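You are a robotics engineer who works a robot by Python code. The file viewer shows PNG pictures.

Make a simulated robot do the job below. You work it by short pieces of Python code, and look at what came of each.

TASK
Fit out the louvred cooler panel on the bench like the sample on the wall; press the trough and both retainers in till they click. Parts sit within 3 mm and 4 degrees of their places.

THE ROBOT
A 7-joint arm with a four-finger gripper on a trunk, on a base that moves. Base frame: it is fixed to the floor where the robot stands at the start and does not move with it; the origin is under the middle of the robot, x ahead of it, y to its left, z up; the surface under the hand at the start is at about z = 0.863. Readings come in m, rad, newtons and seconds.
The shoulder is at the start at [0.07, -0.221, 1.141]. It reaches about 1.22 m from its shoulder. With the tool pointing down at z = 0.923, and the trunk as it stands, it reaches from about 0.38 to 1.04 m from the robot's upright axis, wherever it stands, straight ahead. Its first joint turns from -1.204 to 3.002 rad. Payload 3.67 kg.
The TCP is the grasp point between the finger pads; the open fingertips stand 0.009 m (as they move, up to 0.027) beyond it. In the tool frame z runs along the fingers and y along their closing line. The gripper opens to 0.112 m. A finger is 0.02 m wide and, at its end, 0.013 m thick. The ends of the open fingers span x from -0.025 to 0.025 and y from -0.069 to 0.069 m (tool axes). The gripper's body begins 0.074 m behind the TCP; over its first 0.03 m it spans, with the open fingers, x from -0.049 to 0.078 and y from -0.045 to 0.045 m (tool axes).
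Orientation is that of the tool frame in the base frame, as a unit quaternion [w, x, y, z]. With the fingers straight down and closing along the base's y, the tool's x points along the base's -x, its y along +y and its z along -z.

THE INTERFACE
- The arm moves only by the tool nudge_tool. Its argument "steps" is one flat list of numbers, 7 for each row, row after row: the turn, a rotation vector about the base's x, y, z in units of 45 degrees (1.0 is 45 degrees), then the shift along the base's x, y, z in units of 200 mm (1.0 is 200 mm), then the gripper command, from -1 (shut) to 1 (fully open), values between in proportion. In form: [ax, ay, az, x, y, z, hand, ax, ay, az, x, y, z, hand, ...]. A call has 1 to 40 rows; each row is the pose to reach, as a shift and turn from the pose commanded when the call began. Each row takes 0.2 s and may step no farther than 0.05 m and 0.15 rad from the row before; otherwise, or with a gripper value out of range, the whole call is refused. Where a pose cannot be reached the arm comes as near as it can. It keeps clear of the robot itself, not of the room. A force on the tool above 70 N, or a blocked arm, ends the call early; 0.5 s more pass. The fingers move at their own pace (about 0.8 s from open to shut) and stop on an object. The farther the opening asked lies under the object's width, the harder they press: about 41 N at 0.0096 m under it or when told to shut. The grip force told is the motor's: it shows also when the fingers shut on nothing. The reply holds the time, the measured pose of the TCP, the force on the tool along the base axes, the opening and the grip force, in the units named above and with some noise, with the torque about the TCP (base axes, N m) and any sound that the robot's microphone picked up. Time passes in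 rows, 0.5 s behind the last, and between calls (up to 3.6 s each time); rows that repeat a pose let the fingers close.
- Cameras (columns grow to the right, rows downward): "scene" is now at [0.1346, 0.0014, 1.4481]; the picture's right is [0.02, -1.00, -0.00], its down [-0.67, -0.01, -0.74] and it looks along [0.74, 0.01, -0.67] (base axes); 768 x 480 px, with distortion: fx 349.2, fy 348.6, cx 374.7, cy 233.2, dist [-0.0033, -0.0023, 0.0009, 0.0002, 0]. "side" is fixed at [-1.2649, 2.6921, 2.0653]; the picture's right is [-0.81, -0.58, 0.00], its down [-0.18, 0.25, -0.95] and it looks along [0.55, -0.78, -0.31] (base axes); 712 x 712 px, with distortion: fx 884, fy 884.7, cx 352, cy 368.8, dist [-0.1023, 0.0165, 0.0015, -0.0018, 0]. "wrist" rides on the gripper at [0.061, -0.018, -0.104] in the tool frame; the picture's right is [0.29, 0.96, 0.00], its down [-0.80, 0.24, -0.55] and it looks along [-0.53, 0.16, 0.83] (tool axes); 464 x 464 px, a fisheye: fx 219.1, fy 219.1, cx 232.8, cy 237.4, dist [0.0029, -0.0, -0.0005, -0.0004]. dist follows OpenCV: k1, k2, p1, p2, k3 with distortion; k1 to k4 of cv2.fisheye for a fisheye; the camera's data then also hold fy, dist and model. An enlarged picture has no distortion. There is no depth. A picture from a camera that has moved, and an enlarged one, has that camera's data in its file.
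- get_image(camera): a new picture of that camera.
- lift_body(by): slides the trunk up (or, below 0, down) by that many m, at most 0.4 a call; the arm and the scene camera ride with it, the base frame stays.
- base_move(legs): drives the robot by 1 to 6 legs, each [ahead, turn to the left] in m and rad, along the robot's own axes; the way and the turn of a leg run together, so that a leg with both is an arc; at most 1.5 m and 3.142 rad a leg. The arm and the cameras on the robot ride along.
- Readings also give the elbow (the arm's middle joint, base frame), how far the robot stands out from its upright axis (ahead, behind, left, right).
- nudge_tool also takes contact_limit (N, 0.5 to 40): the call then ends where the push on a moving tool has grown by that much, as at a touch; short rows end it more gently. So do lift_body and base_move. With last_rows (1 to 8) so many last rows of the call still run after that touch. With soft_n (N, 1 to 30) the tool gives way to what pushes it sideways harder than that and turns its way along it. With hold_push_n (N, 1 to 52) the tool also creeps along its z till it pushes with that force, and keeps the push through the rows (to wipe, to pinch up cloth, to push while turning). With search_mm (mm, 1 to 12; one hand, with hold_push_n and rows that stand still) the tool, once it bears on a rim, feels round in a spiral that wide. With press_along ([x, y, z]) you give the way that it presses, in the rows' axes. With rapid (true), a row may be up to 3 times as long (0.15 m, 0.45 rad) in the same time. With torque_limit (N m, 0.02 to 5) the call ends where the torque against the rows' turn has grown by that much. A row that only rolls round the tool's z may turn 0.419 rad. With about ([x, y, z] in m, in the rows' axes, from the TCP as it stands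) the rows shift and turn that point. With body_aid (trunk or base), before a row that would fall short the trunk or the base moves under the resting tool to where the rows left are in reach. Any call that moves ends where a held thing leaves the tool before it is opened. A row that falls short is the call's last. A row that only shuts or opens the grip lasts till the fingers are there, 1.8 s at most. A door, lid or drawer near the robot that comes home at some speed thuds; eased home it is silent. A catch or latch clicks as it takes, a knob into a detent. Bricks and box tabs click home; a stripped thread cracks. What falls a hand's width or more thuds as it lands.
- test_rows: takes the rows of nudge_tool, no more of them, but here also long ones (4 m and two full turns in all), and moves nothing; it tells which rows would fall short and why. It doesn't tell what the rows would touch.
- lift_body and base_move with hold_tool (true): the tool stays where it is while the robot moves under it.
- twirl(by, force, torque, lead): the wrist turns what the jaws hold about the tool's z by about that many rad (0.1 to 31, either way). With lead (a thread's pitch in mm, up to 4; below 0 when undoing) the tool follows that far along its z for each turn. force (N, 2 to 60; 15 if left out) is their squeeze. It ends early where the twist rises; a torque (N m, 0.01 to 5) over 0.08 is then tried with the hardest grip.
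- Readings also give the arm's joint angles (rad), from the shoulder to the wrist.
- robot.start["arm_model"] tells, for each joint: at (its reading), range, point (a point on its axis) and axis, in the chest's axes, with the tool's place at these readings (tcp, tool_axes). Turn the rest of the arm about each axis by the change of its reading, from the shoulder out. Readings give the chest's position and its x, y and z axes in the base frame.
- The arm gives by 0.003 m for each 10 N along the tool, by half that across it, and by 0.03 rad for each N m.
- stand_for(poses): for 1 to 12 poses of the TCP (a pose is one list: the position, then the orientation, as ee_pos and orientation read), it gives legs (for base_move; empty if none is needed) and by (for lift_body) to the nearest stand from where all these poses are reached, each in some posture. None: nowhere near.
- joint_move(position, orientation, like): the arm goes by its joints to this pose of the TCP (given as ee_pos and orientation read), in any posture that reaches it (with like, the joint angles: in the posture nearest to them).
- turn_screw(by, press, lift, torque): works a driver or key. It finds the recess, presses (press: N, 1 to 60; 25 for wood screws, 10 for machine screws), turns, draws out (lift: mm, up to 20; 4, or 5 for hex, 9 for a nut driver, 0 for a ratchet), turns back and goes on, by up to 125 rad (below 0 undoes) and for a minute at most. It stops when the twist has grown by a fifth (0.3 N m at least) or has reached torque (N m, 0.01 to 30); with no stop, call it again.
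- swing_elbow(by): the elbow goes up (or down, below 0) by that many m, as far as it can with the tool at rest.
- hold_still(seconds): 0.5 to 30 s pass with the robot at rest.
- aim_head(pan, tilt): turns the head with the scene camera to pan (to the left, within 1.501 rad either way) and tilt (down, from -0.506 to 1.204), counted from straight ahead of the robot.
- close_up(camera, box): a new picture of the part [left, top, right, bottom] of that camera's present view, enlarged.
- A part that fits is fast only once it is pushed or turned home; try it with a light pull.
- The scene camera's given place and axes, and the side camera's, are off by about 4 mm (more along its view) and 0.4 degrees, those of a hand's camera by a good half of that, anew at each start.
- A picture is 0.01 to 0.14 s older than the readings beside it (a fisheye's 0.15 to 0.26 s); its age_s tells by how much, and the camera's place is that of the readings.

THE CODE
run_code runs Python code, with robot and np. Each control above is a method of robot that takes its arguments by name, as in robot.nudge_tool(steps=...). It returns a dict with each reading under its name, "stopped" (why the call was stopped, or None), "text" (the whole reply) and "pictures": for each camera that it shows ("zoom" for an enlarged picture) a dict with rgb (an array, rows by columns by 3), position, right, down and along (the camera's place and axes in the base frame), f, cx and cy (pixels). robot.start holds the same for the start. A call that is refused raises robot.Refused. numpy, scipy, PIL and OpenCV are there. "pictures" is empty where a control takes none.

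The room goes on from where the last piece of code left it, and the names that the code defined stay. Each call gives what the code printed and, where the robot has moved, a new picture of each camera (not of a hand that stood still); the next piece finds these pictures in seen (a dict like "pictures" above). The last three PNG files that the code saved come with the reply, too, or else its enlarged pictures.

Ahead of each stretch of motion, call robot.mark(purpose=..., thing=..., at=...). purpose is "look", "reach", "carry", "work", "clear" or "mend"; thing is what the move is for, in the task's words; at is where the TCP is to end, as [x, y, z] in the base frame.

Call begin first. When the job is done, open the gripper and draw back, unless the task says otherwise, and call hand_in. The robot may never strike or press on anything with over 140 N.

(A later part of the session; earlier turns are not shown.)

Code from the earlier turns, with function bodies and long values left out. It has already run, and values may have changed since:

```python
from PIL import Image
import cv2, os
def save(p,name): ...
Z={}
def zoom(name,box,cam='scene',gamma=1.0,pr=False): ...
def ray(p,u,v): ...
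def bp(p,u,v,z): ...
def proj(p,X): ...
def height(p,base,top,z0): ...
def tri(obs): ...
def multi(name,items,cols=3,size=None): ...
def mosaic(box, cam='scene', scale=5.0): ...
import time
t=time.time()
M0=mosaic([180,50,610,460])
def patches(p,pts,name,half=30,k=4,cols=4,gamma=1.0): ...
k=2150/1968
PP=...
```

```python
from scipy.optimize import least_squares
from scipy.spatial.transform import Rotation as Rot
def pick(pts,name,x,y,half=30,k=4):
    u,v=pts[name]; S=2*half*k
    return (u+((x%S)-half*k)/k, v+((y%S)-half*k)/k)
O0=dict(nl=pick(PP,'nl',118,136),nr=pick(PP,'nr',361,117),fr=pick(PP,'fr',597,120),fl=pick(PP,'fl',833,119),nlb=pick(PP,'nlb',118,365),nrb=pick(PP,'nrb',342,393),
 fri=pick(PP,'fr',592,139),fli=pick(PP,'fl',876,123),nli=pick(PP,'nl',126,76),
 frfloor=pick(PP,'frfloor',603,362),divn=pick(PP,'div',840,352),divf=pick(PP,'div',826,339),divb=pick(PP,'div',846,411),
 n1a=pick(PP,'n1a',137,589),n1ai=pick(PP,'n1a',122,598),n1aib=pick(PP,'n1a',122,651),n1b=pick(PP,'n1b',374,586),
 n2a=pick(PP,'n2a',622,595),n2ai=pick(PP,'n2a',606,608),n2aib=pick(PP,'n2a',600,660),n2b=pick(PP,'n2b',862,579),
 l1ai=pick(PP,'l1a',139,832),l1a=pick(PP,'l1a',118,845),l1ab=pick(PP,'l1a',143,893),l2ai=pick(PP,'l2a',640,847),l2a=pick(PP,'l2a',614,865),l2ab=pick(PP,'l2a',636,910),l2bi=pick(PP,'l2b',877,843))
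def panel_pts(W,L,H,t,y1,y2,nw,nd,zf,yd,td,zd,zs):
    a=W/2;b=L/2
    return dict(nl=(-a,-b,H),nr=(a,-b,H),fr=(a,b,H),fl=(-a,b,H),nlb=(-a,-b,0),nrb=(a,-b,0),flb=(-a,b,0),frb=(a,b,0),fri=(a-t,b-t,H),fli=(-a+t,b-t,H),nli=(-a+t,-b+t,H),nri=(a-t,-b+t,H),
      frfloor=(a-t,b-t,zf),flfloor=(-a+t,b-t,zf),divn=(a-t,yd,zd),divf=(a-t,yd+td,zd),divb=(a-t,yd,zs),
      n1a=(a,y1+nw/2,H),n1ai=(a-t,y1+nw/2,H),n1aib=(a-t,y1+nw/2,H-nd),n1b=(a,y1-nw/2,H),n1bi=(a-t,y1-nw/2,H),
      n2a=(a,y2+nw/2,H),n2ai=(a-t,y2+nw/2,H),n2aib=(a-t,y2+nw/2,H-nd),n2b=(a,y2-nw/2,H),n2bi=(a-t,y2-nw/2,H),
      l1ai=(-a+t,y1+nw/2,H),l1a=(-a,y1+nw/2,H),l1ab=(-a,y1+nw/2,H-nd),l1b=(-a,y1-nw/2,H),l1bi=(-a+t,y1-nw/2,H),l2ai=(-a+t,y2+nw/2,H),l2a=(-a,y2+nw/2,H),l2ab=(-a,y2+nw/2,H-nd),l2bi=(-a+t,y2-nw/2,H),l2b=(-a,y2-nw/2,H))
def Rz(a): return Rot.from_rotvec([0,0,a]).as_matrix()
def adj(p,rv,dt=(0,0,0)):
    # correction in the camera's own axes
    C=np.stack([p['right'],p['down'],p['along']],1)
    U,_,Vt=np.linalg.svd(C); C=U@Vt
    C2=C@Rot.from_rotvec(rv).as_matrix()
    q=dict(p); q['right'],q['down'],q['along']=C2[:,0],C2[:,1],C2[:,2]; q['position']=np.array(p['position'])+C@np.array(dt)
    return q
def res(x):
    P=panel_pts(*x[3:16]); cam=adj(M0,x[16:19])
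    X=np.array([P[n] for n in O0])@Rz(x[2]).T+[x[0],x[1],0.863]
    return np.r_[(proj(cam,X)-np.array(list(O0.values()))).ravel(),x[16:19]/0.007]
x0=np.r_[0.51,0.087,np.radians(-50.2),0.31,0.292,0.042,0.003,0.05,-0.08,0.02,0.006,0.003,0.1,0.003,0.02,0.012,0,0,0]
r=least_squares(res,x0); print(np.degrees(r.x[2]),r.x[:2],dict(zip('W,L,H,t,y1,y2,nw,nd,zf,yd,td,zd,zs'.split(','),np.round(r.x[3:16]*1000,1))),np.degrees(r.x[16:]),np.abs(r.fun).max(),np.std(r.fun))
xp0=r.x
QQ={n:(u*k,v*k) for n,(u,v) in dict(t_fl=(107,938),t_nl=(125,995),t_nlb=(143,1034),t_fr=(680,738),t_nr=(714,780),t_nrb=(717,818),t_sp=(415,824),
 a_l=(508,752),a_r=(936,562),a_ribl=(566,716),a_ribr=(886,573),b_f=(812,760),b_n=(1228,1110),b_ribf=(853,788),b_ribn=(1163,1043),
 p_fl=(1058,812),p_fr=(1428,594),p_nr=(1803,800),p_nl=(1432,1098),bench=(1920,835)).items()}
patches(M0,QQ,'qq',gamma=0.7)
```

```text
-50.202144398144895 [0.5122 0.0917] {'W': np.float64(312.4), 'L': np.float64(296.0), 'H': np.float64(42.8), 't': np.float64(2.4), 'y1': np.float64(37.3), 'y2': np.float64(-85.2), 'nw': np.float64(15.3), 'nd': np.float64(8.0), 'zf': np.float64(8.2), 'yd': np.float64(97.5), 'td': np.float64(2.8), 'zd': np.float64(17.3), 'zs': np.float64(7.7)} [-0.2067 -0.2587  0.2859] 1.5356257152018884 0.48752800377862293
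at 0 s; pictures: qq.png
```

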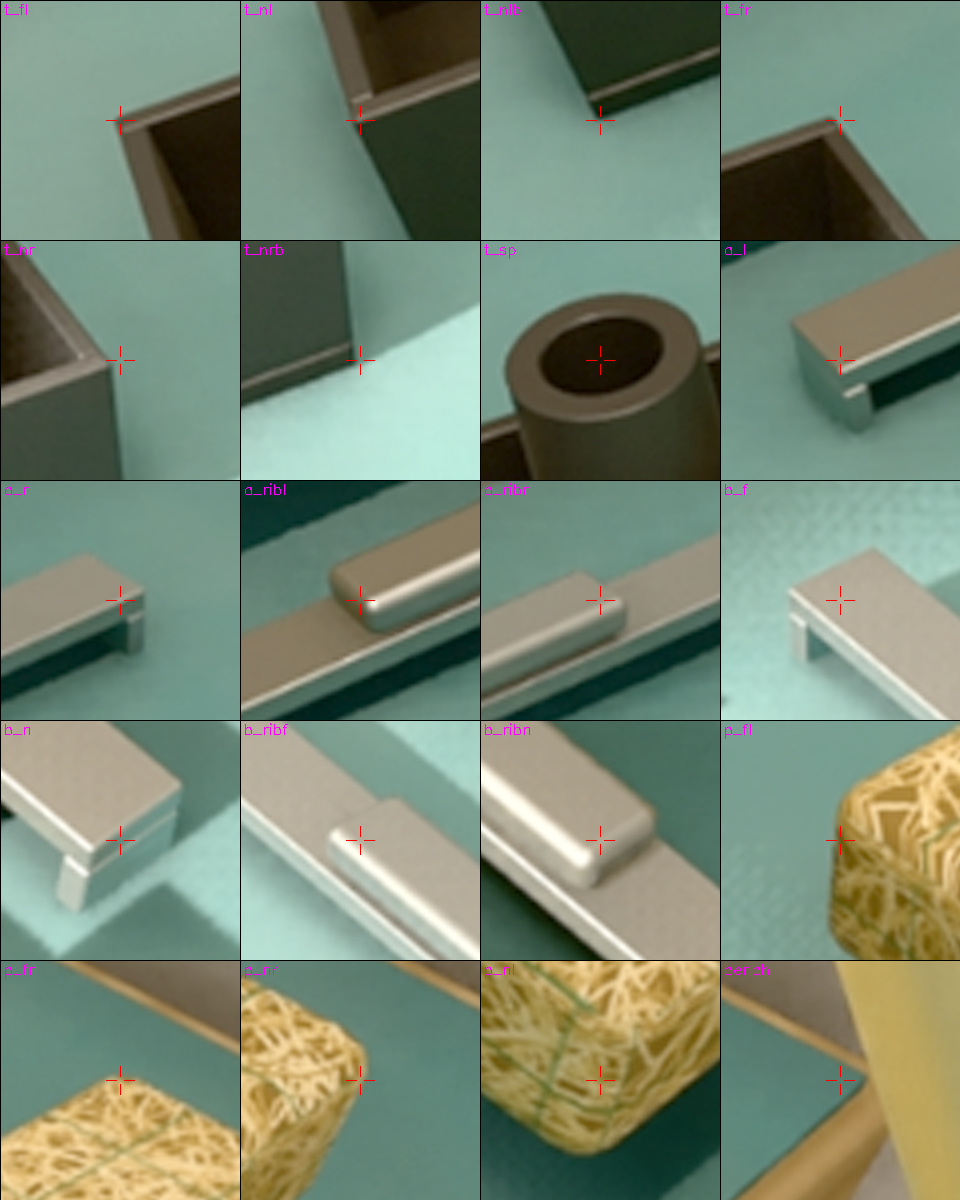

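```python
cam0=adj(M0,xp0[16:19])
OT=dict(fl=pick(QQ,'',116,122),nl=pick(QQ,'',356,120),nlb=pick(QQ,'',597,119),fr=pick(QQ,'',833,116),nr=pick(QQ,'',112,362),nrb=pick(QQ,'',355,363),sp=pick(QQ,'',603,356))
def trough_pts(L,W,H,hs,sx=0,sy=0):
    a=L/2;b=W/2
    return dict(fl=(-a,b,H),nl=(-a,-b,H),nlb=(-a,-b,0),flb=(-a,b,0),frb=(a,b,0),fr=(a,b,H),nr=(a,-b,H),nrb=(a,-b,0),sp=(sx,sy,hs))
def fit(O,fn,x0,cam,z=0.863):
    def res(x):
        P=fn(*x[3:]); X=np.array([P[n] for n in O])@Rz(x[2]).T+[x[0],x[1],z]
        return (proj(cam,X)-np.array(list(O.values()))).ravel()
    r=least_squares(res,x0); print(r.x[:2],np.degrees(r.x[2]),r.x[3:]*1000,'res',np.round(r.fun,1)); return r.x
xt0=fit(OT,trough_pts,[0.73,0.25,-1,0.305,0.04,0.028,0.05],cam0)
def ret_pts(L,W,H,tb=0.004):
    a=L/2;b=W/2
    return dict(fl=(-a,b,H),nl=(-a,-b,H),nlb=(-a,-b,0),fr=(a,b,H),nr=(a,-b,H),nrb=(a,-b,0),nrm=(a,-b,H-tb),nlm=(-a,-b,H-tb))
OA=dict(fl=pick(QQ,'',790,321),nl=pick(QQ,'',840,374),nlb=pick(QQ,'',853,434),fr=pick(QQ,'',90,552),nr=pick(QQ,'',145,590),nrb=pick(QQ,'',144,648),nlm=pick(QQ,'',844,393))
OB=dict(nl=pick(QQ,'',788,591),fl=pick(QQ,'',873,547),nlb=pick(QQ,'',791,655),nr=pick(QQ,'',89,849),fr=pick(QQ,'',182,785),nrb=pick(QQ,'',77,913),nrm=pick(QQ,'',87,869))
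xa0=fit(OA,ret_pts,[0.93,0.13,-0.87,0.32,0.013,0.012,0.004],cam0)
xb0=fit(OB,ret_pts,[0.7,-0.06,-2.4,0.32,0.013,0.012,0.004],cam0)
Rp=Rz(xp0[2]); Cp=np.r_[xp0[:2],0.863]
toP=lambda X:(np.array(X)-Cp)@Rp
fromP=lambda X:np.array(X)@Rp.T+Cp
for n,x in dict(T=xt0,A=xa0,B=xb0).items(): print(n,toP(np.r_[x[:2],0.863]),np.degrees(x[2]-xp0[2]))
print('robot',toP([0,0,0.863]),'shoulder',toP([0.07,-0.221,1.141]))
for uv in [(1143,427),(1922,835),(0,917),(750,1870)]: print('bench',toP(bp(cam0,uv[0]*k,uv[1]*k,0.863)))
# rib of B
Rb=Rz(xb0[2]);Cb=np.r_[xb0[:2],0.863]
for z in (0.016,0.017,0.018,0.019):
    print(z,[(bp(cam0,*pick(QQ,n,*xy),0.863+z)-Cb)@Rb for n,xy in [('b_ribf',(327,832)),('b_ribf',(395,793)),('b_ribn',(592,862)),('b_ribn',(660,812))]])
```

```text
Traceback (most recent call last):
  File "code10", line 3, in <module>
    OT=dict(fl=pick(QQ,'',116,122),nl=pick(QQ,'',356,120),nlb=pick(QQ,'',597,119),fr=pick(QQ,'',833,116),nr=pick(QQ,'',112,362),nrb=pick(QQ,'',355,363),sp=pick(QQ,'',603,356))
               ~~~~^^^^^^^^^^^^^^^
  File "code9", line 5, in pick
    u,v=pts[name]; S=2*half*k
        ~~~^^^^^^
KeyError: ''
at 0 s; pictures: none, as the robot has not moved
```

```python
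def pk(pts,x,y,half=30,k=4,cols=4):
    S=2*half*k; n=list(pts)[int(y//S)*cols+int(x//S)]
    return pick(pts,n,x,y,half,k)
cam0=adj(M0,xp0[16:19])
OT=dict(fl=pk(QQ,116,122),nl=pk(QQ,356,120),nlb=pk(QQ,597,119),fr=pk(QQ,833,116),nr=pk(QQ,112,362),nrb=pk(QQ,355,363),sp=pk(QQ,603,356))
def trough_pts(L,W,H,hs,sx=0,sy=0):
    a=L/2;b=W/2
    return dict(fl=(-a,b,H),nl=(-a,-b,H),nlb=(-a,-b,0),flb=(-a,b,0),frb=(a,b,0),fr=(a,b,H),nr=(a,-b,H),nrb=(a,-b,0),sp=(sx,sy,hs))
def fit(O,fn,x0,cam,z=0.863):
    def res(x):
        P=fn(*x[3:]); X=np.array([P[n] for n in O])@Rz(x[2]).T+[x[0],x[1],z]
        return (proj(cam,X)-np.array(list(O.values()))).ravel()
    r=least_squares(res,x0); print(r.x[:2],np.degrees(r.x[2]),r.x[3:]*1000,'res',np.round(r.fun,1)); return r.x
xt0=fit(OT,trough_pts,[0.73,0.25,-1,0.305,0.04,0.028,0.05],cam0)
def ret_pts(L,W,H,tb=0.004):
    a=L/2;b=W/2
    return dict(fl=(-a,b,H),nl=(-a,-b,H),nlb=(-a,-b,0),fr=(a,b,H),nr=(a,-b,H),nrb=(a,-b,0),nrm=(a,-b,H-tb),nlm=(-a,-b,H-tb))
OA=dict(fl=pk(QQ,790,321),nl=pk(QQ,840,374),nlb=pk(QQ,853,434),fr=pk(QQ,90,552),nr=pk(QQ,145,590),nrb=pk(QQ,144,648),nlm=pk(QQ,844,393))
OB=dict(nl=pk(QQ,788,591),fl=pk(QQ,873,547),nlb=pk(QQ,791,655),nr=pk(QQ,89,849),fr=pk(QQ,182,785),nrb=pk(QQ,77,913),nrm=pk(QQ,87,869))
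xa0=fit(OA,ret_pts,[0.93,0.13,-0.87,0.32,0.013,0.012,0.004],cam0)
xb0=fit(OB,ret_pts,[0.7,-0.06,-2.4,0.32,0.013,0.012,0.004],cam0)
Rp=Rz(xp0[2]); Cp=np.r_[xp0[:2],0.863]
toP=lambda X:(np.array(X)-Cp)@Rp
fromP=lambda X:np.array(X)@Rp.T+Cp
for n,x in dict(T=xt0,A=xa0,B=xb0).items(): print(n,toP(np.r_[x[:2],0.863]),np.degrees(x[2]-xp0[2]))
print('robot',toP([0,0,0.863]),'shoulder',toP([0.07,-0.221,1.141]))
for uv in [(1143,427),(1922,835),(0,917),(750,1870)]: print('bench',toP(bp(cam0,uv[0]*k,uv[1]*k,0.863)))
Rb=Rz(xb0[2]);Cb=np.r_[xb0[:2],0.863]
for z in (0.015,0.016,0.017,0.018,0.019):
    print(z,[(bp(cam0,*pk(QQ,*xy),0.863+z)-Cb)@Rb for xy in [(327,832),(395,793),(592,862),(660,812)]])
SS={n:(u*k,v*k) for n,(u,v) in dict(fl=(79,218),flb=(44,183),fr=(719,58),frb=(674,37),nl=(274,774),nr=(755,569),tr_l=(122,316),tr_r=(712,152),r1l=(150,456),r1r=(730,276),r2l=(230,676),r2r=(745,477),padnl=(268,748),padnr=(735,552),sp=(456,194),padfl=(135,335)).items()}
patches(M0,SS,'ss',gamma=0.6)
```

```text
[0.7309 0.2556] -58.68774560461262 [305.3131  43.2297  27.5573  49.7256] res [ 0.2 -0.2 -0.5  0.3  0.3  0.   0.   0.2 -0.3 -0.1  0.2 -0.2  0.1 -0. ]
[0.9412 0.1162] -50.29177380169721 [321.6106  13.4603  10.3515   3.3963] res [-0.   0.3 -0.1 -0.3  0.  -0.  -0.3  0.1  0.2 -0.1  0.2  0.   0.  -0. ]
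[ 0.7124 -0.0379] -140.52635907106782 [320.9476  13.7113  10.6778   3.1527] res [-0.1 -0.1 -0.   0.4  0.1 -0.3  0.3  0.2 -0.1 -0.4 -0.1  0.3 -0.2 -0. ]
T [0.0141 0.273  0.    ] -8.485601206467727
A [0.2557 0.3453 0.    ] -0.08962940355231801
B [0.2276 0.0709 0.    ] -90.3242146729229
robot [-0.2574 -0.4522  0.    ] shoulder [-0.0428 -0.5399  0.278 ]
bench [0.6632 0.3951 0.    ]
bench [ 0.6608 -0.1951  0.    ]
bench [-0.1695  0.4001  0.    ]
bench [-0.1135 -0.1965  0.    ]
0.015 [array([-0.1206, -0.0048,  0.015 ]), array([-0.1213,  0.0065,  0.015 ]), array([ 0.1196, -0.0039,  0.015 ]), array([0.1192, 0.0067, 0.015 ])]
0.016 [array([-0.1197, -0.0055,  0.016 ]), array([-0.1203,  0.0058,  0.016 ]), array([ 0.1201, -0.0046,  0.016 ]), array([0.1198, 0.006 , 0.016 ])]
0.017 [array([-0.1187, -0.0061,  0.017 ]), array([-0.1194,  0.0051,  0.017 ]), array([ 0.1206, -0.0053,  0.017 ]), array([0.1203, 0.0052, 0.017 ])]
0.018 [array([-0.1178, -0.0068,  0.018 ]), array([-0.1184,  0.0044,  0.018 ]), array([ 0.1212, -0.006 ,  0.018 ]), array([0.1208, 0.0045, 0.018 ])]
0.019 [array([-0.1168, -0.0075,  0.019 ]), array([-0.1174,  0.0037,  0.019 ]), array([ 0.1217, -0.0067,  0.019 ]), array([0.1213, 0.0038, 0.019 ])]
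at 0 s; pictures: ss.png
```

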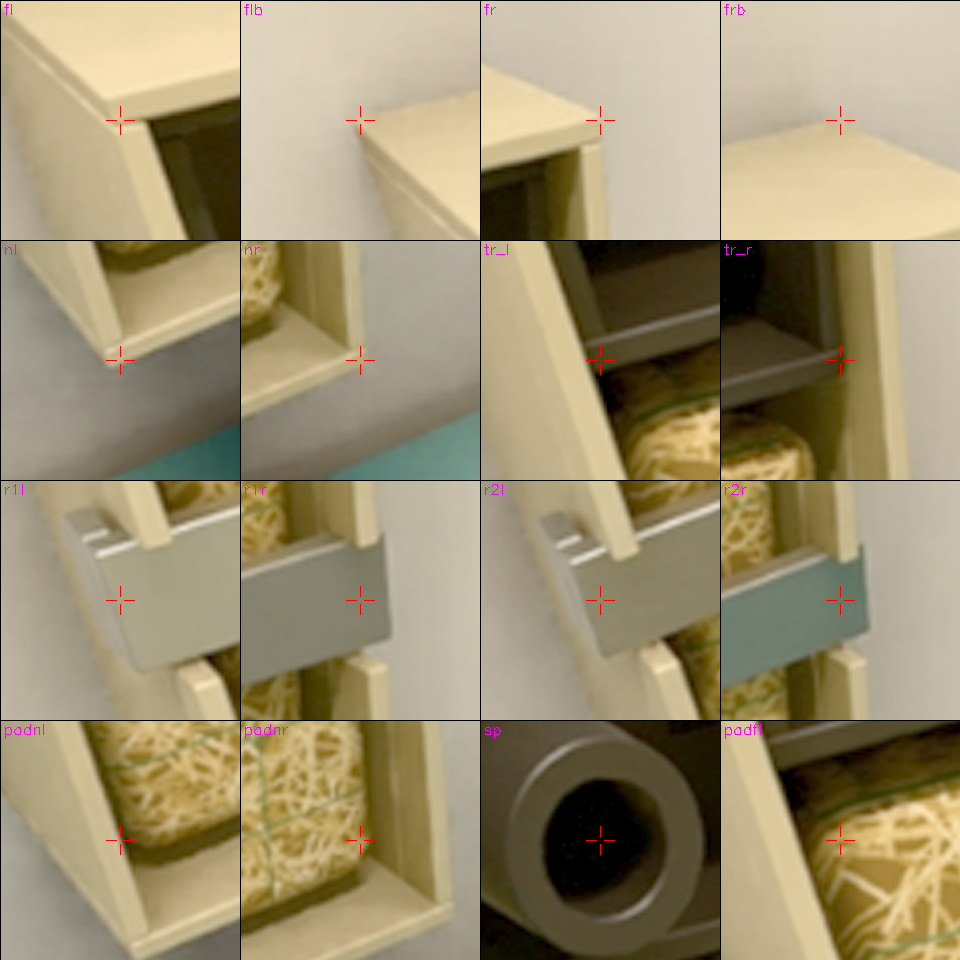

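```python
OS=dict(fl=pk(SS,110,105),flb=pk(SS,354,119),fr=pk(SS,601,122),frb=pk(SS,828,120),nl=pk(SS,108,369),nr=pk(SS,366,363),l1a=pk(SS,143,549),l1b=pk(SS,196,691),n1a=pk(SS,379,543),n1b=pk(SS,387,668),l2a=pk(SS,616,561),l2b=pk(SS,658,677),n2a=pk(SS,858,558),n2b=pk(SS,867,659))
PM=panel_pts(*xp0[3:16])
Rs0=Rp@Rot.from_rotvec([np.pi/2,0,0]).as_matrix()
def res(x):
    R=Rs0@Rot.from_rotvec(x[3:]).as_matrix()
    X=np.array([PM[n] for n in OS])@R.T+x[:3]
    return (proj(cam0,X)-np.array(list(OS.values()))).ravel()
r=least_squares(res,np.r_[fromP([0.1,0.42,0.2]),0,0,0]); print(toP(r.x[:3]),np.degrees(r.x[3:]),np.round(r.fun,1))
Cs=r.x[:3]; Rs=Rs0@Rot.from_rotvec(r.x[3:]).as_matrix()
def rectify(p,C,R,z,xr,yr,s=3000,gamma=1):
    xs=np.arange(xr[0],xr[1],1/s); ys=np.arange(yr[1],yr[0],-1/s)
    X,Y=np.meshgrid(xs,ys); P=np.stack([X.ravel(),Y.ravel(),np.full(X.size,z)],1)@R.T+C
    uv=proj(p,P).astype(np.float32)
    im=cv2.remap(p['rgb'],uv[:,0].reshape(X.shape),uv[:,1].reshape(X.shape),cv2.INTER_CUBIC)
    return (255*(im/255.)**gamma).astype(np.uint8)
def onplane(p,uv,C,R,z):
    o,d=ray(p,*uv); o=(o-C)@R; d=d@R; return o+d*(z-o[2])/d[2]
print('spigot',onplane(cam0,pk(SS,606,848),Cs,Rs,0.0497+0.008))
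print('trough near right',onplane(cam0,pk(SS,839,368),Cs,Rs,0.0276+0.008))
for xy in [(97,556),(140,673),(385,540),(392,637)]: print('ret',onplane(cam0,pk(SS,*xy),Cs,Rs,0.038))
im=rectify(cam0,Cs,Rs,0.033,(-0.17,0.17),(-0.16,0.16),gamma=0.6)
for x in (-0.1538,0.1538): cv2.line(im,(int((x+0.17)*3000),0),(int((x+0.17)*3000),2000),(255,0,0),1)
for y in (-0.1456,0.0975): cv2.line(im,(0,int((0.16-y)*3000)),(2000,int((0.16-y)*3000)),(255,0,0),1)
Image.fromarray(im).save('srect.png')
im=rectify(cam0,Cs,Rs,0.0105,(-0.17,0.17),(0.09,0.16),gamma=0.4)
Rt=Rz(xt0[2]);Ct=np.r_[xt0[:2],0.863]
im2=rectify(cam0,Ct,Rt,0.0025,(-0.17,0.17),(-0.033,0.037),gamma=0.4)
im=np.vstack([im,im2]); 
for y in (111,321): cv2.line(im,(0,y),(60,y),(255,0,0),1)
Image.fromarray(im).save('trect.png')
```

```text
[0.1302 0.4044 0.192 ] [ 0.1802  0.0444 -0.0339] [-0.7 -0.7 -0.7  0.6  0.2 -0.6  0.6  0.6  0.5 -0.  -0.1  0.1  1.5  1.2 -0.1 -0.8 -0.1  0.4  0.  -0.6  0.4  0.8 -0.7 -1.3 -0.2  0.3 -0.6  0.2]
spigot [0.0004 0.1222 0.0577]
trough near right [0.152  0.101  0.0356]
ret [-0.1601  0.044   0.038 ]
ret [-0.1599  0.0306  0.038 ]
ret [0.1603 0.0429 0.038 ]
ret [0.1603 0.0305 0.038 ]
at 0 s; pictures: srect.png, trect.png
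```

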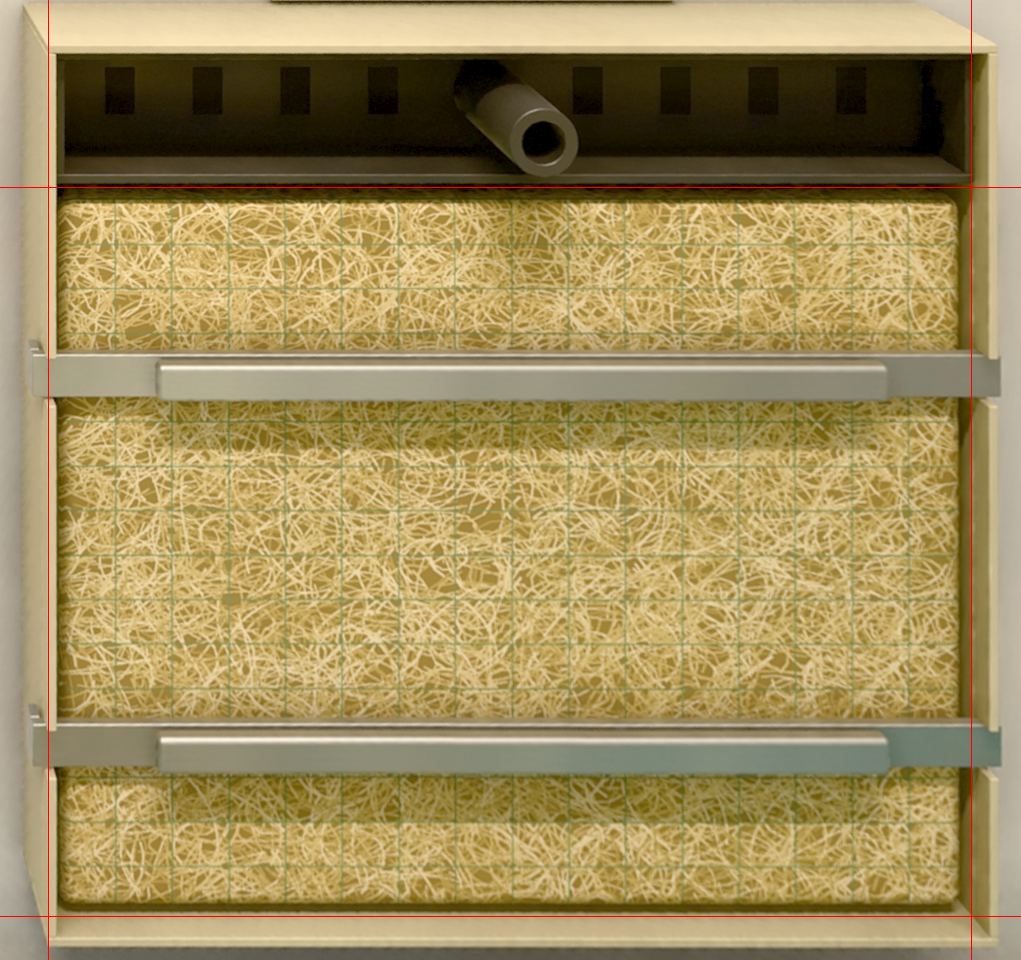

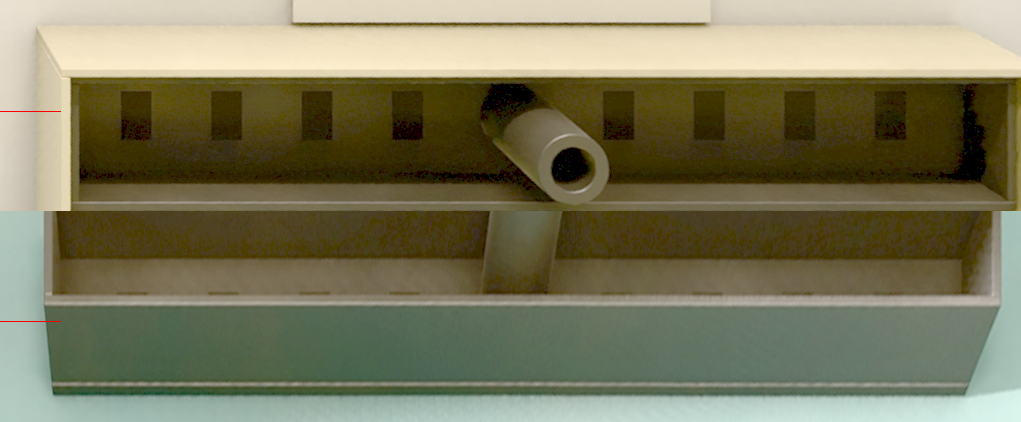

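```python
z=0.052
c=np.mean([bp(cam0,u*k,v*k,0.863+z) for u,v in [(1058,801),(1428,592),(1807,793),(1440,1080)]],0)
print(toP(c))
im=rectify(cam0,np.r_[c[:2],0.863],Rp,z,(-0.17,0.17),(-0.14,0.14),gamma=0.6)
for x in (-0.151,0.151): cv2.line(im,(int((x+0.17)*3000),0),(int((x+0.17)*3000),2000),(255,0,0),1)
for y in (-0.1185,0.1185): cv2.line(im,(0,int((0.14-y)*3000)),(2000,int((0.14-y)*3000)),(255,0,0),1)
Image.fromarray(im).save('prect.png')
zoom('g1',[0,200,190,335],gamma=0.55); zoom('g2',[0,110,140,280],gamma=0.55)
```

```text
[ 0.4245 -0.0385  0.052 ]
at 0 s; pictures: prect.png, g1.png, g2.png
```

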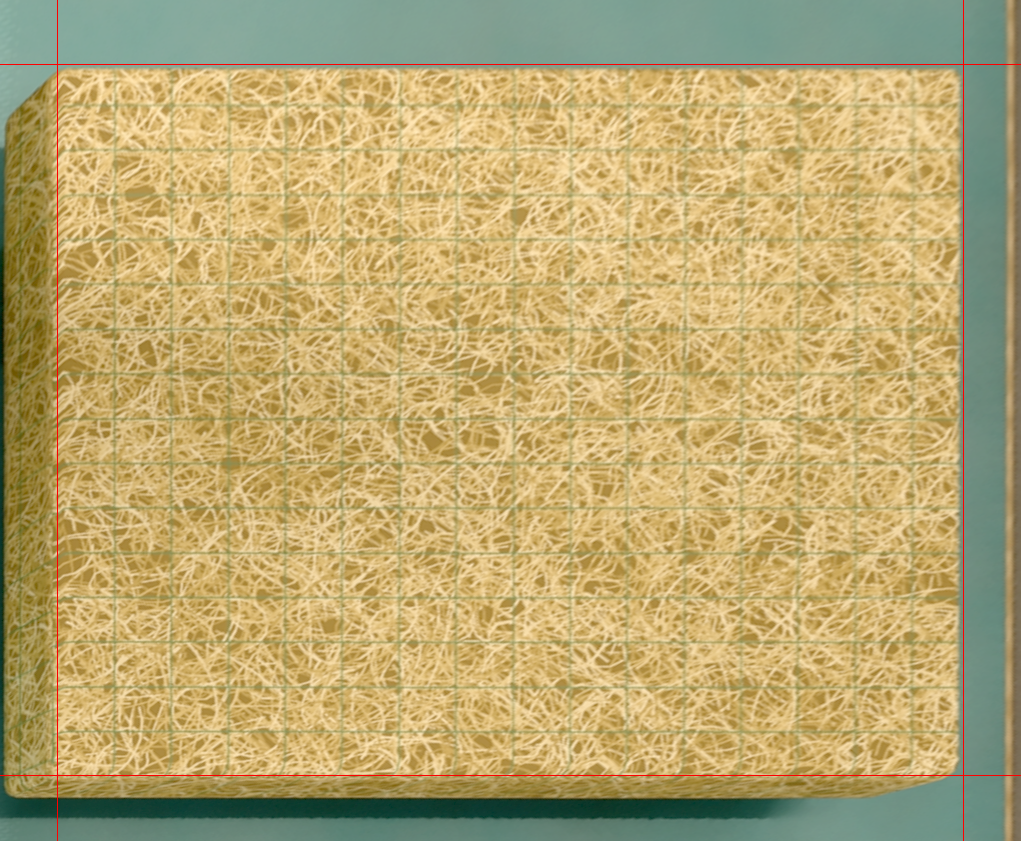

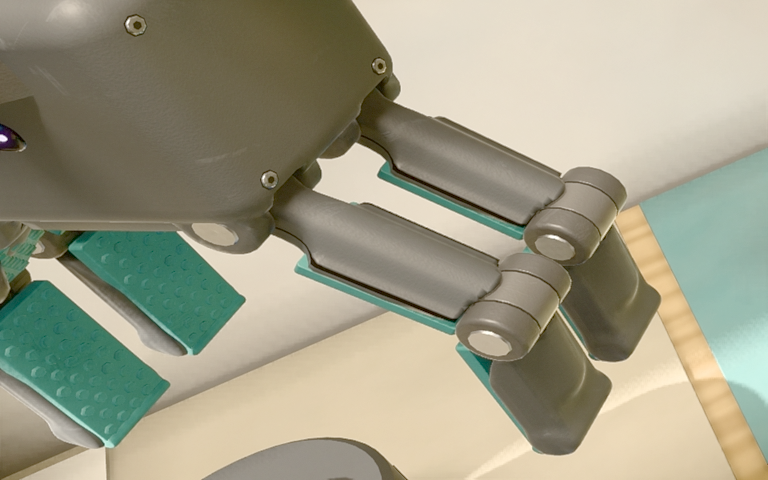

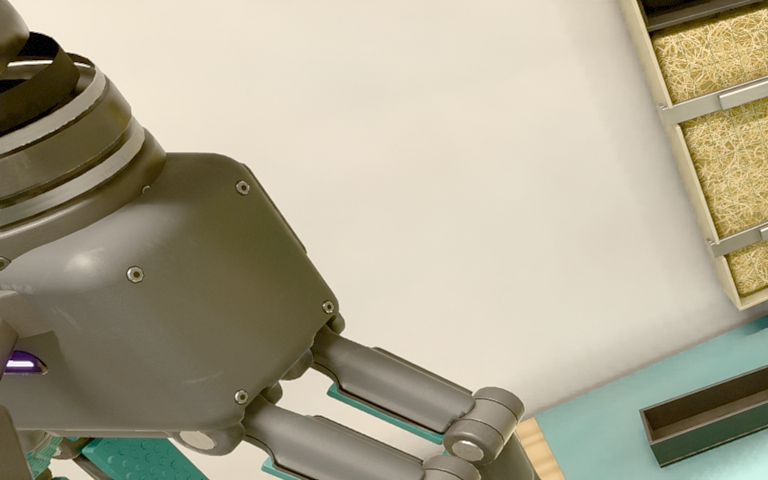

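```python
def quat2R(q): return Rot.from_quat([q[1],q[2],q[3],q[0]]).as_matrix()
def R2quat(R):
    q=Rot.from_matrix(R).as_quat(); return [q[3],q[0],q[1],q[2]]
p0=np.array(robot.start['ee_pos']);R0=quat2R(robot.start['orientation'])
def toolplane(p,uv,pos,R,ax,val):
    o,d=ray(p,*uv);o=(o-pos)@R;d=d@R;return o+d*(val-o[ax])/d[ax]
g=adj(Z['g1'],xp0[16:19])
for n,uv in dict(base=(212,233),knuckle=(488,343),tip=(535,452),padtop=(457,345),otip=(113,447)).items(): print(n,toolplane(g,uv,p0,R0,0,0.025))
for n,uv,x in [('otip2',(170,384),0.005),('otip3',(195,354),-0.005),('otip4',(246,300),-0.025),('otop',(47,281),0.005)]: print(n,toolplane(g,uv,p0,R0,0,x))
U=Rp[:,0];N=Rp[:,1];UP=np.array([0,0,1.])
def Rdown(yaw): # fingers down, closing along the direction at 'yaw'
    y=np.array([np.cos(yaw),np.sin(yaw),0]);z=-UP;return np.stack([np.cross(y,z),y,z],1)
def Rside(pitch,sgn):
    z=N*np.cos(pitch)-UP*np.sin(pitch); y=sgn*(UP*np.cos(pitch)+N*np.sin(pitch)); return np.stack([np.cross(y,z),y,z],1)
yN=xp0[2]+np.pi/2
pose=lambda p,R:list(map(float,p))+list(map(float,R2quat(R)))
for sgn in (1,-1):
    P=[pose(fromP([0.421,-0.155,0.043]),Rside(0,sgn)),pose(fromP([0.421,-0.22,0.043]),Rside(0,sgn)),pose(fromP([0,-0.135,0.07]),Rside(0.2,sgn)),pose(fromP([0,-0.2,0.08]),Rside(0.2,sgn)),pose(fromP([0,-0.14,0.12]),Rside(0.,sgn))]
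    print(sgn,'tool x',Rside(0,sgn)[:,0]@Rp)
    for q in P: print(robot.stand_for(poses=[q])['text'])
    print('all',robot.stand_for(poses=P)['text'])
for yy in (yN,yN+np.pi):
    print(robot.stand_for(poses=[pose(fromP([0.014,0.273,0.04]),Rdown(yy-0.15)),pose(fromP([0,0.123,0.05]),Rdown(yy)),pose(fromP([0.256,0.345,0.03]),Rdown(yy)),pose(fromP([0,-0.085,0.05]),Rdown(yy)),pose(fromP([0.2276,0.07,0.03]),Rdown(yy-np.pi/2))])['text'])
zoom('w_f1',[40,140,170,310],cam='wrist',gamma=0.6); zoom('w_f2',[285,205,415,355],cam='wrist',gamma=0.6)
```

```text
base [ 0.025  -0.0409 -0.0851]
knuckle [ 0.025  -0.0816 -0.0482]
tip [ 0.025  -0.0711 -0.0029]
padtop [ 0.025  -0.0739 -0.0473]
otip [ 0.025   0.0392 -0.0025]
otip2 [ 0.005   0.0399 -0.0017]
otip3 [-0.005   0.0406 -0.0016]
otip4 [-0.025   0.0412 -0.0005]
otop [ 0.005   0.0418 -0.0444]
1 tool x [-1. -0.  0.]
legs: []
by: 0.0
legs: []
by: 0.0
legs: []
by: 0.2
legs: [[0.0, -1.571], [0.075, 0.0], [0.0, 1.571]]
by: 0.2
legs: []
by: 0.2
all legs: [[-0.075, 0.0]]
by: 0.2
-1 tool x [1. 0. 0.]
legs: []
by: 0.0
legs: []
by: 0.0
legs: []
by: 0.2
legs: [[0.0, -1.571], [0.075, 0.0], [0.0, 1.571]]
by: 0.2
legs: []
by: 0.2
all legs: [[-0.075, 0.0]]
by: 0.2
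legs: [[0.0, -0.321], [0.2372, 0.0], [0.0, 0.321]]
by: 0.1
legs: [[0.0, -0.321], [0.2372, 0.0], [0.0, 0.321]]
by: 0.1
at 0 s; pictures: scene, wrist, side, w_f1.png, w_f2.png
```

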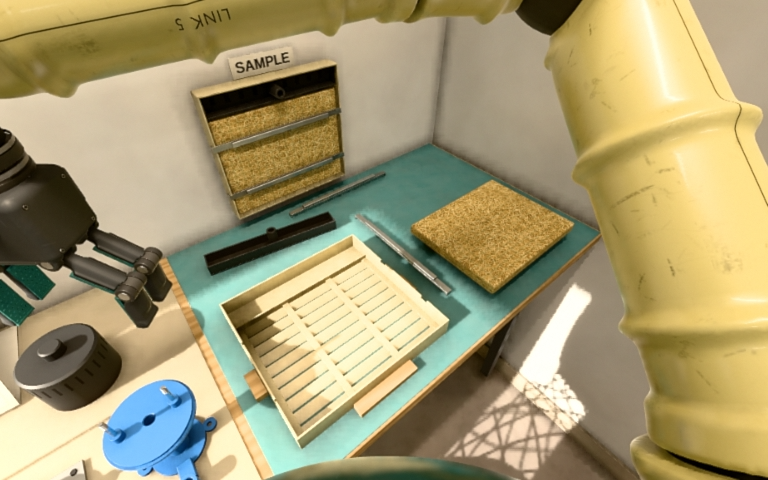

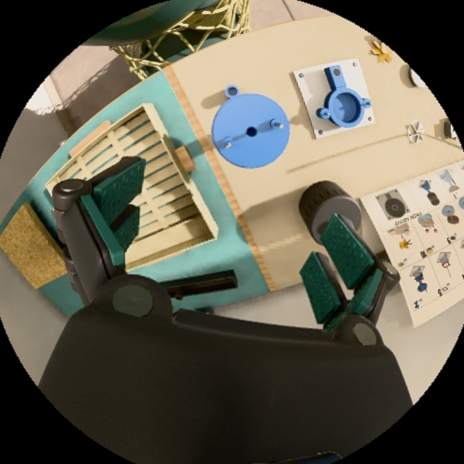

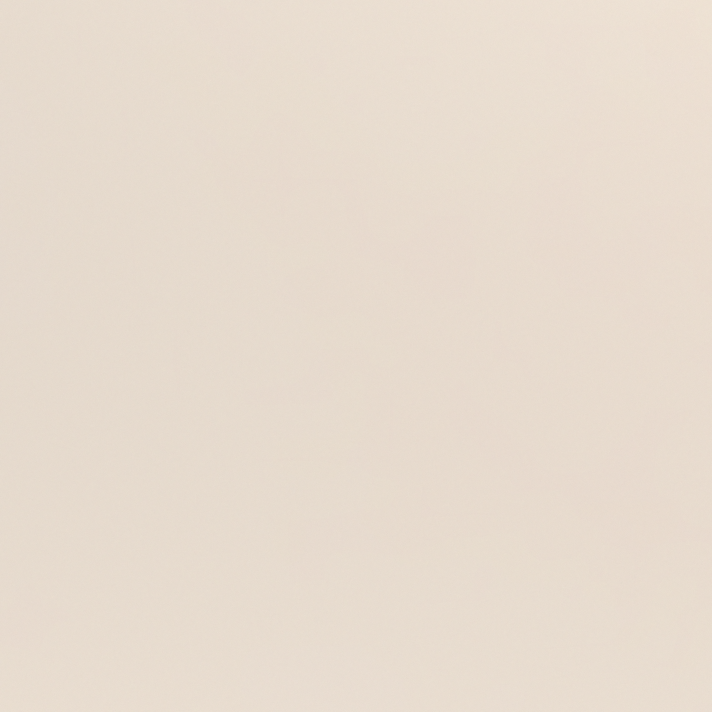

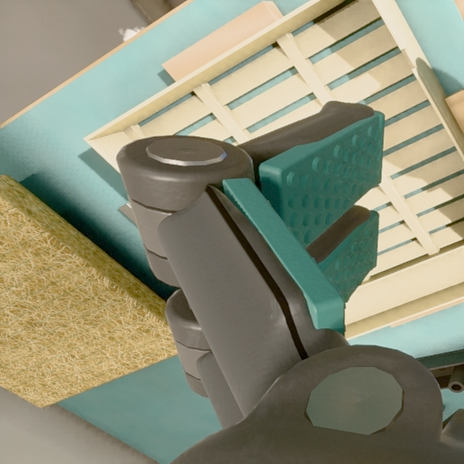

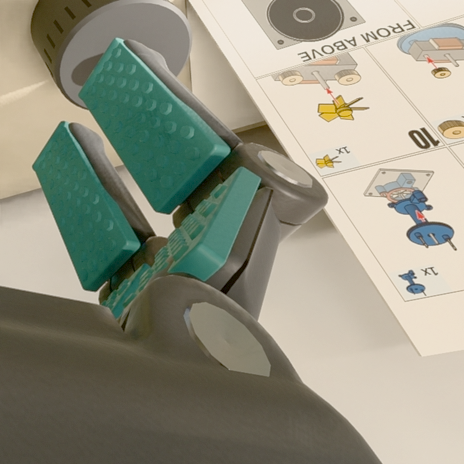

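```python
CAL=dict(scene=(xp0[16:19].copy(),np.zeros(3)),wrist=(np.zeros(3),np.zeros(3)))
def cal(p,cam): return adj(p,*CAL[cam])
SH={}
def sheet(name,cam,pts,box=40,cols=4,gamma=0.8,S=240,zoomk=None):
    """close-ups round predicted 3D points; crosshair = prediction"""
    full=robot.get_image(camera=cam)['pictures'][cam]; H,W=full['rgb'].shape[:2]
    ims=[];ent=[]
    for n,X in pts.items():
        u,v=proj(cal(full,cam),X)[0]
        if not(4<u<W-4 and 4<v<H-4): continue
        if cam=='wrist' and np.hypot(u-232,v-237)>240: continue
        bw,bh=(box,box) if cam=='wrist' else (box*1.6,box)
        l=int(np.clip(u-bw/2,0,W-bw));t=int(np.clip(v-bh/2,0,H-bh))
        p=robot.close_up(camera=cam,box=[l,t,int(l+bw),int(t+bh)])['pictures']['zoom']
        uu,vv=proj(cal(p,cam),X)[0]
        kk=zoomk or S/p['rgb'].shape[0]
        M=np.array([[kk,0,S/2-kk*uu],[0,kk,S/2-kk*vv]])
        src=cv2.GaussianBlur(p['rgb'],(0,0),0.6) if kk<0.8 else p['rgb']
        im=cv2.warpAffine(src,M,(S,S),flags=cv2.INTER_CUBIC); im=(255*(im/255.)**gamma).astype(np.uint8); c=S//2
        for a,b in [((c-14,c),(c-4,c)),((c+4,c),(c+14,c)),((c,c-14),(c,c-4)),((c,c+4),(c,c+14))]: cv2.line(im,a,b,(255,0,0),1)
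        cv2.putText(im,str(n),(3,14),cv2.FONT_HERSHEY_SIMPLEX,0.5,(255,0,255),1); im[0,:]=0;im[:,0]=0
        ims.append(im);ent.append((n,p,uu,vv,kk))
    while len(ims)%cols: ims.append(np.zeros_like(ims[0]))
    Image.fromarray(np.vstack([np.hstack(ims[i:i+cols]) for i in range(0,len(ims),cols)])).save(name+'.png')
    SH[name]=(ent,cols,S,cam)
def sp(name,x,y):
    ent,cols,S,cam=SH[name]; n,p,uu,vv,kk=ent[int(y//S)*cols+int(x//S)]
    return cam,{a:b for a,b in p.items() if a!='rgb'},(uu+(x%S-S/2)/kk,vv+(y%S-S/2)/kk)
pts={'P.'+n:fromP(PM[n]) for n in ['nl','nlb','nr','fl','l1a','l2a','flfloor']}
TM=trough_pts(*xt0[3:])
pts.update({'T.'+n:np.array(TM[n])@Rt.T+Ct for n in ['nl','fl','sp']})
FM=dict(a1=(0.025,-0.056,0.009),a2=(0.005,-0.056,0.009),a3=(-0.005,-0.056,0.009),a4=(-0.025,-0.056,0.009),b1=(0.025,0.056,0.009),b2=(0.005,0.056,0.009),b3=(-0.005,0.056,0.009),b4=(-0.025,0.056,0.009))
pts.update({'F.'+n:np.array(FM[n])@R0.T+p0 for n in ['a1','a3','b1','b2','b3','b4']})
sheet('c0','wrist',pts,box=30)
for n,q in dict(T=pose(fromP([0.014,0.273,0.06]),Rdown(yN-0.15)),Tp=pose(fromP([0,0.123,0.06]),Rdown(yN)),A=pose(fromP([0.256,0.345,0.03]),Rdown(yN)),A2=pose(fromP([0.345,0.345,0.03]),Rdown(yN)),r2=pose(fromP([0,-0.085,0.06]),Rdown(yN)),B=pose(fromP([0.2276,0.07,0.03]),Rdown(yN+np.pi/2))).items():
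    print(n,robot.stand_for(poses=[q])['text'].replace('\n',' '))
```

```text
T legs: [] by: 0.0
Tp legs: [] by: 0.0
A legs: [[0.0, 0.464], [0.1677, 0.0], [0.0, -0.464]] by: 0.1
A2 legs: [[0.225, 0.0]] by: 0.1
r2 legs: [] by: 0.0
B legs: [] by: 0.0
at 0 s; pictures: scene, wrist, side, c0.png
```

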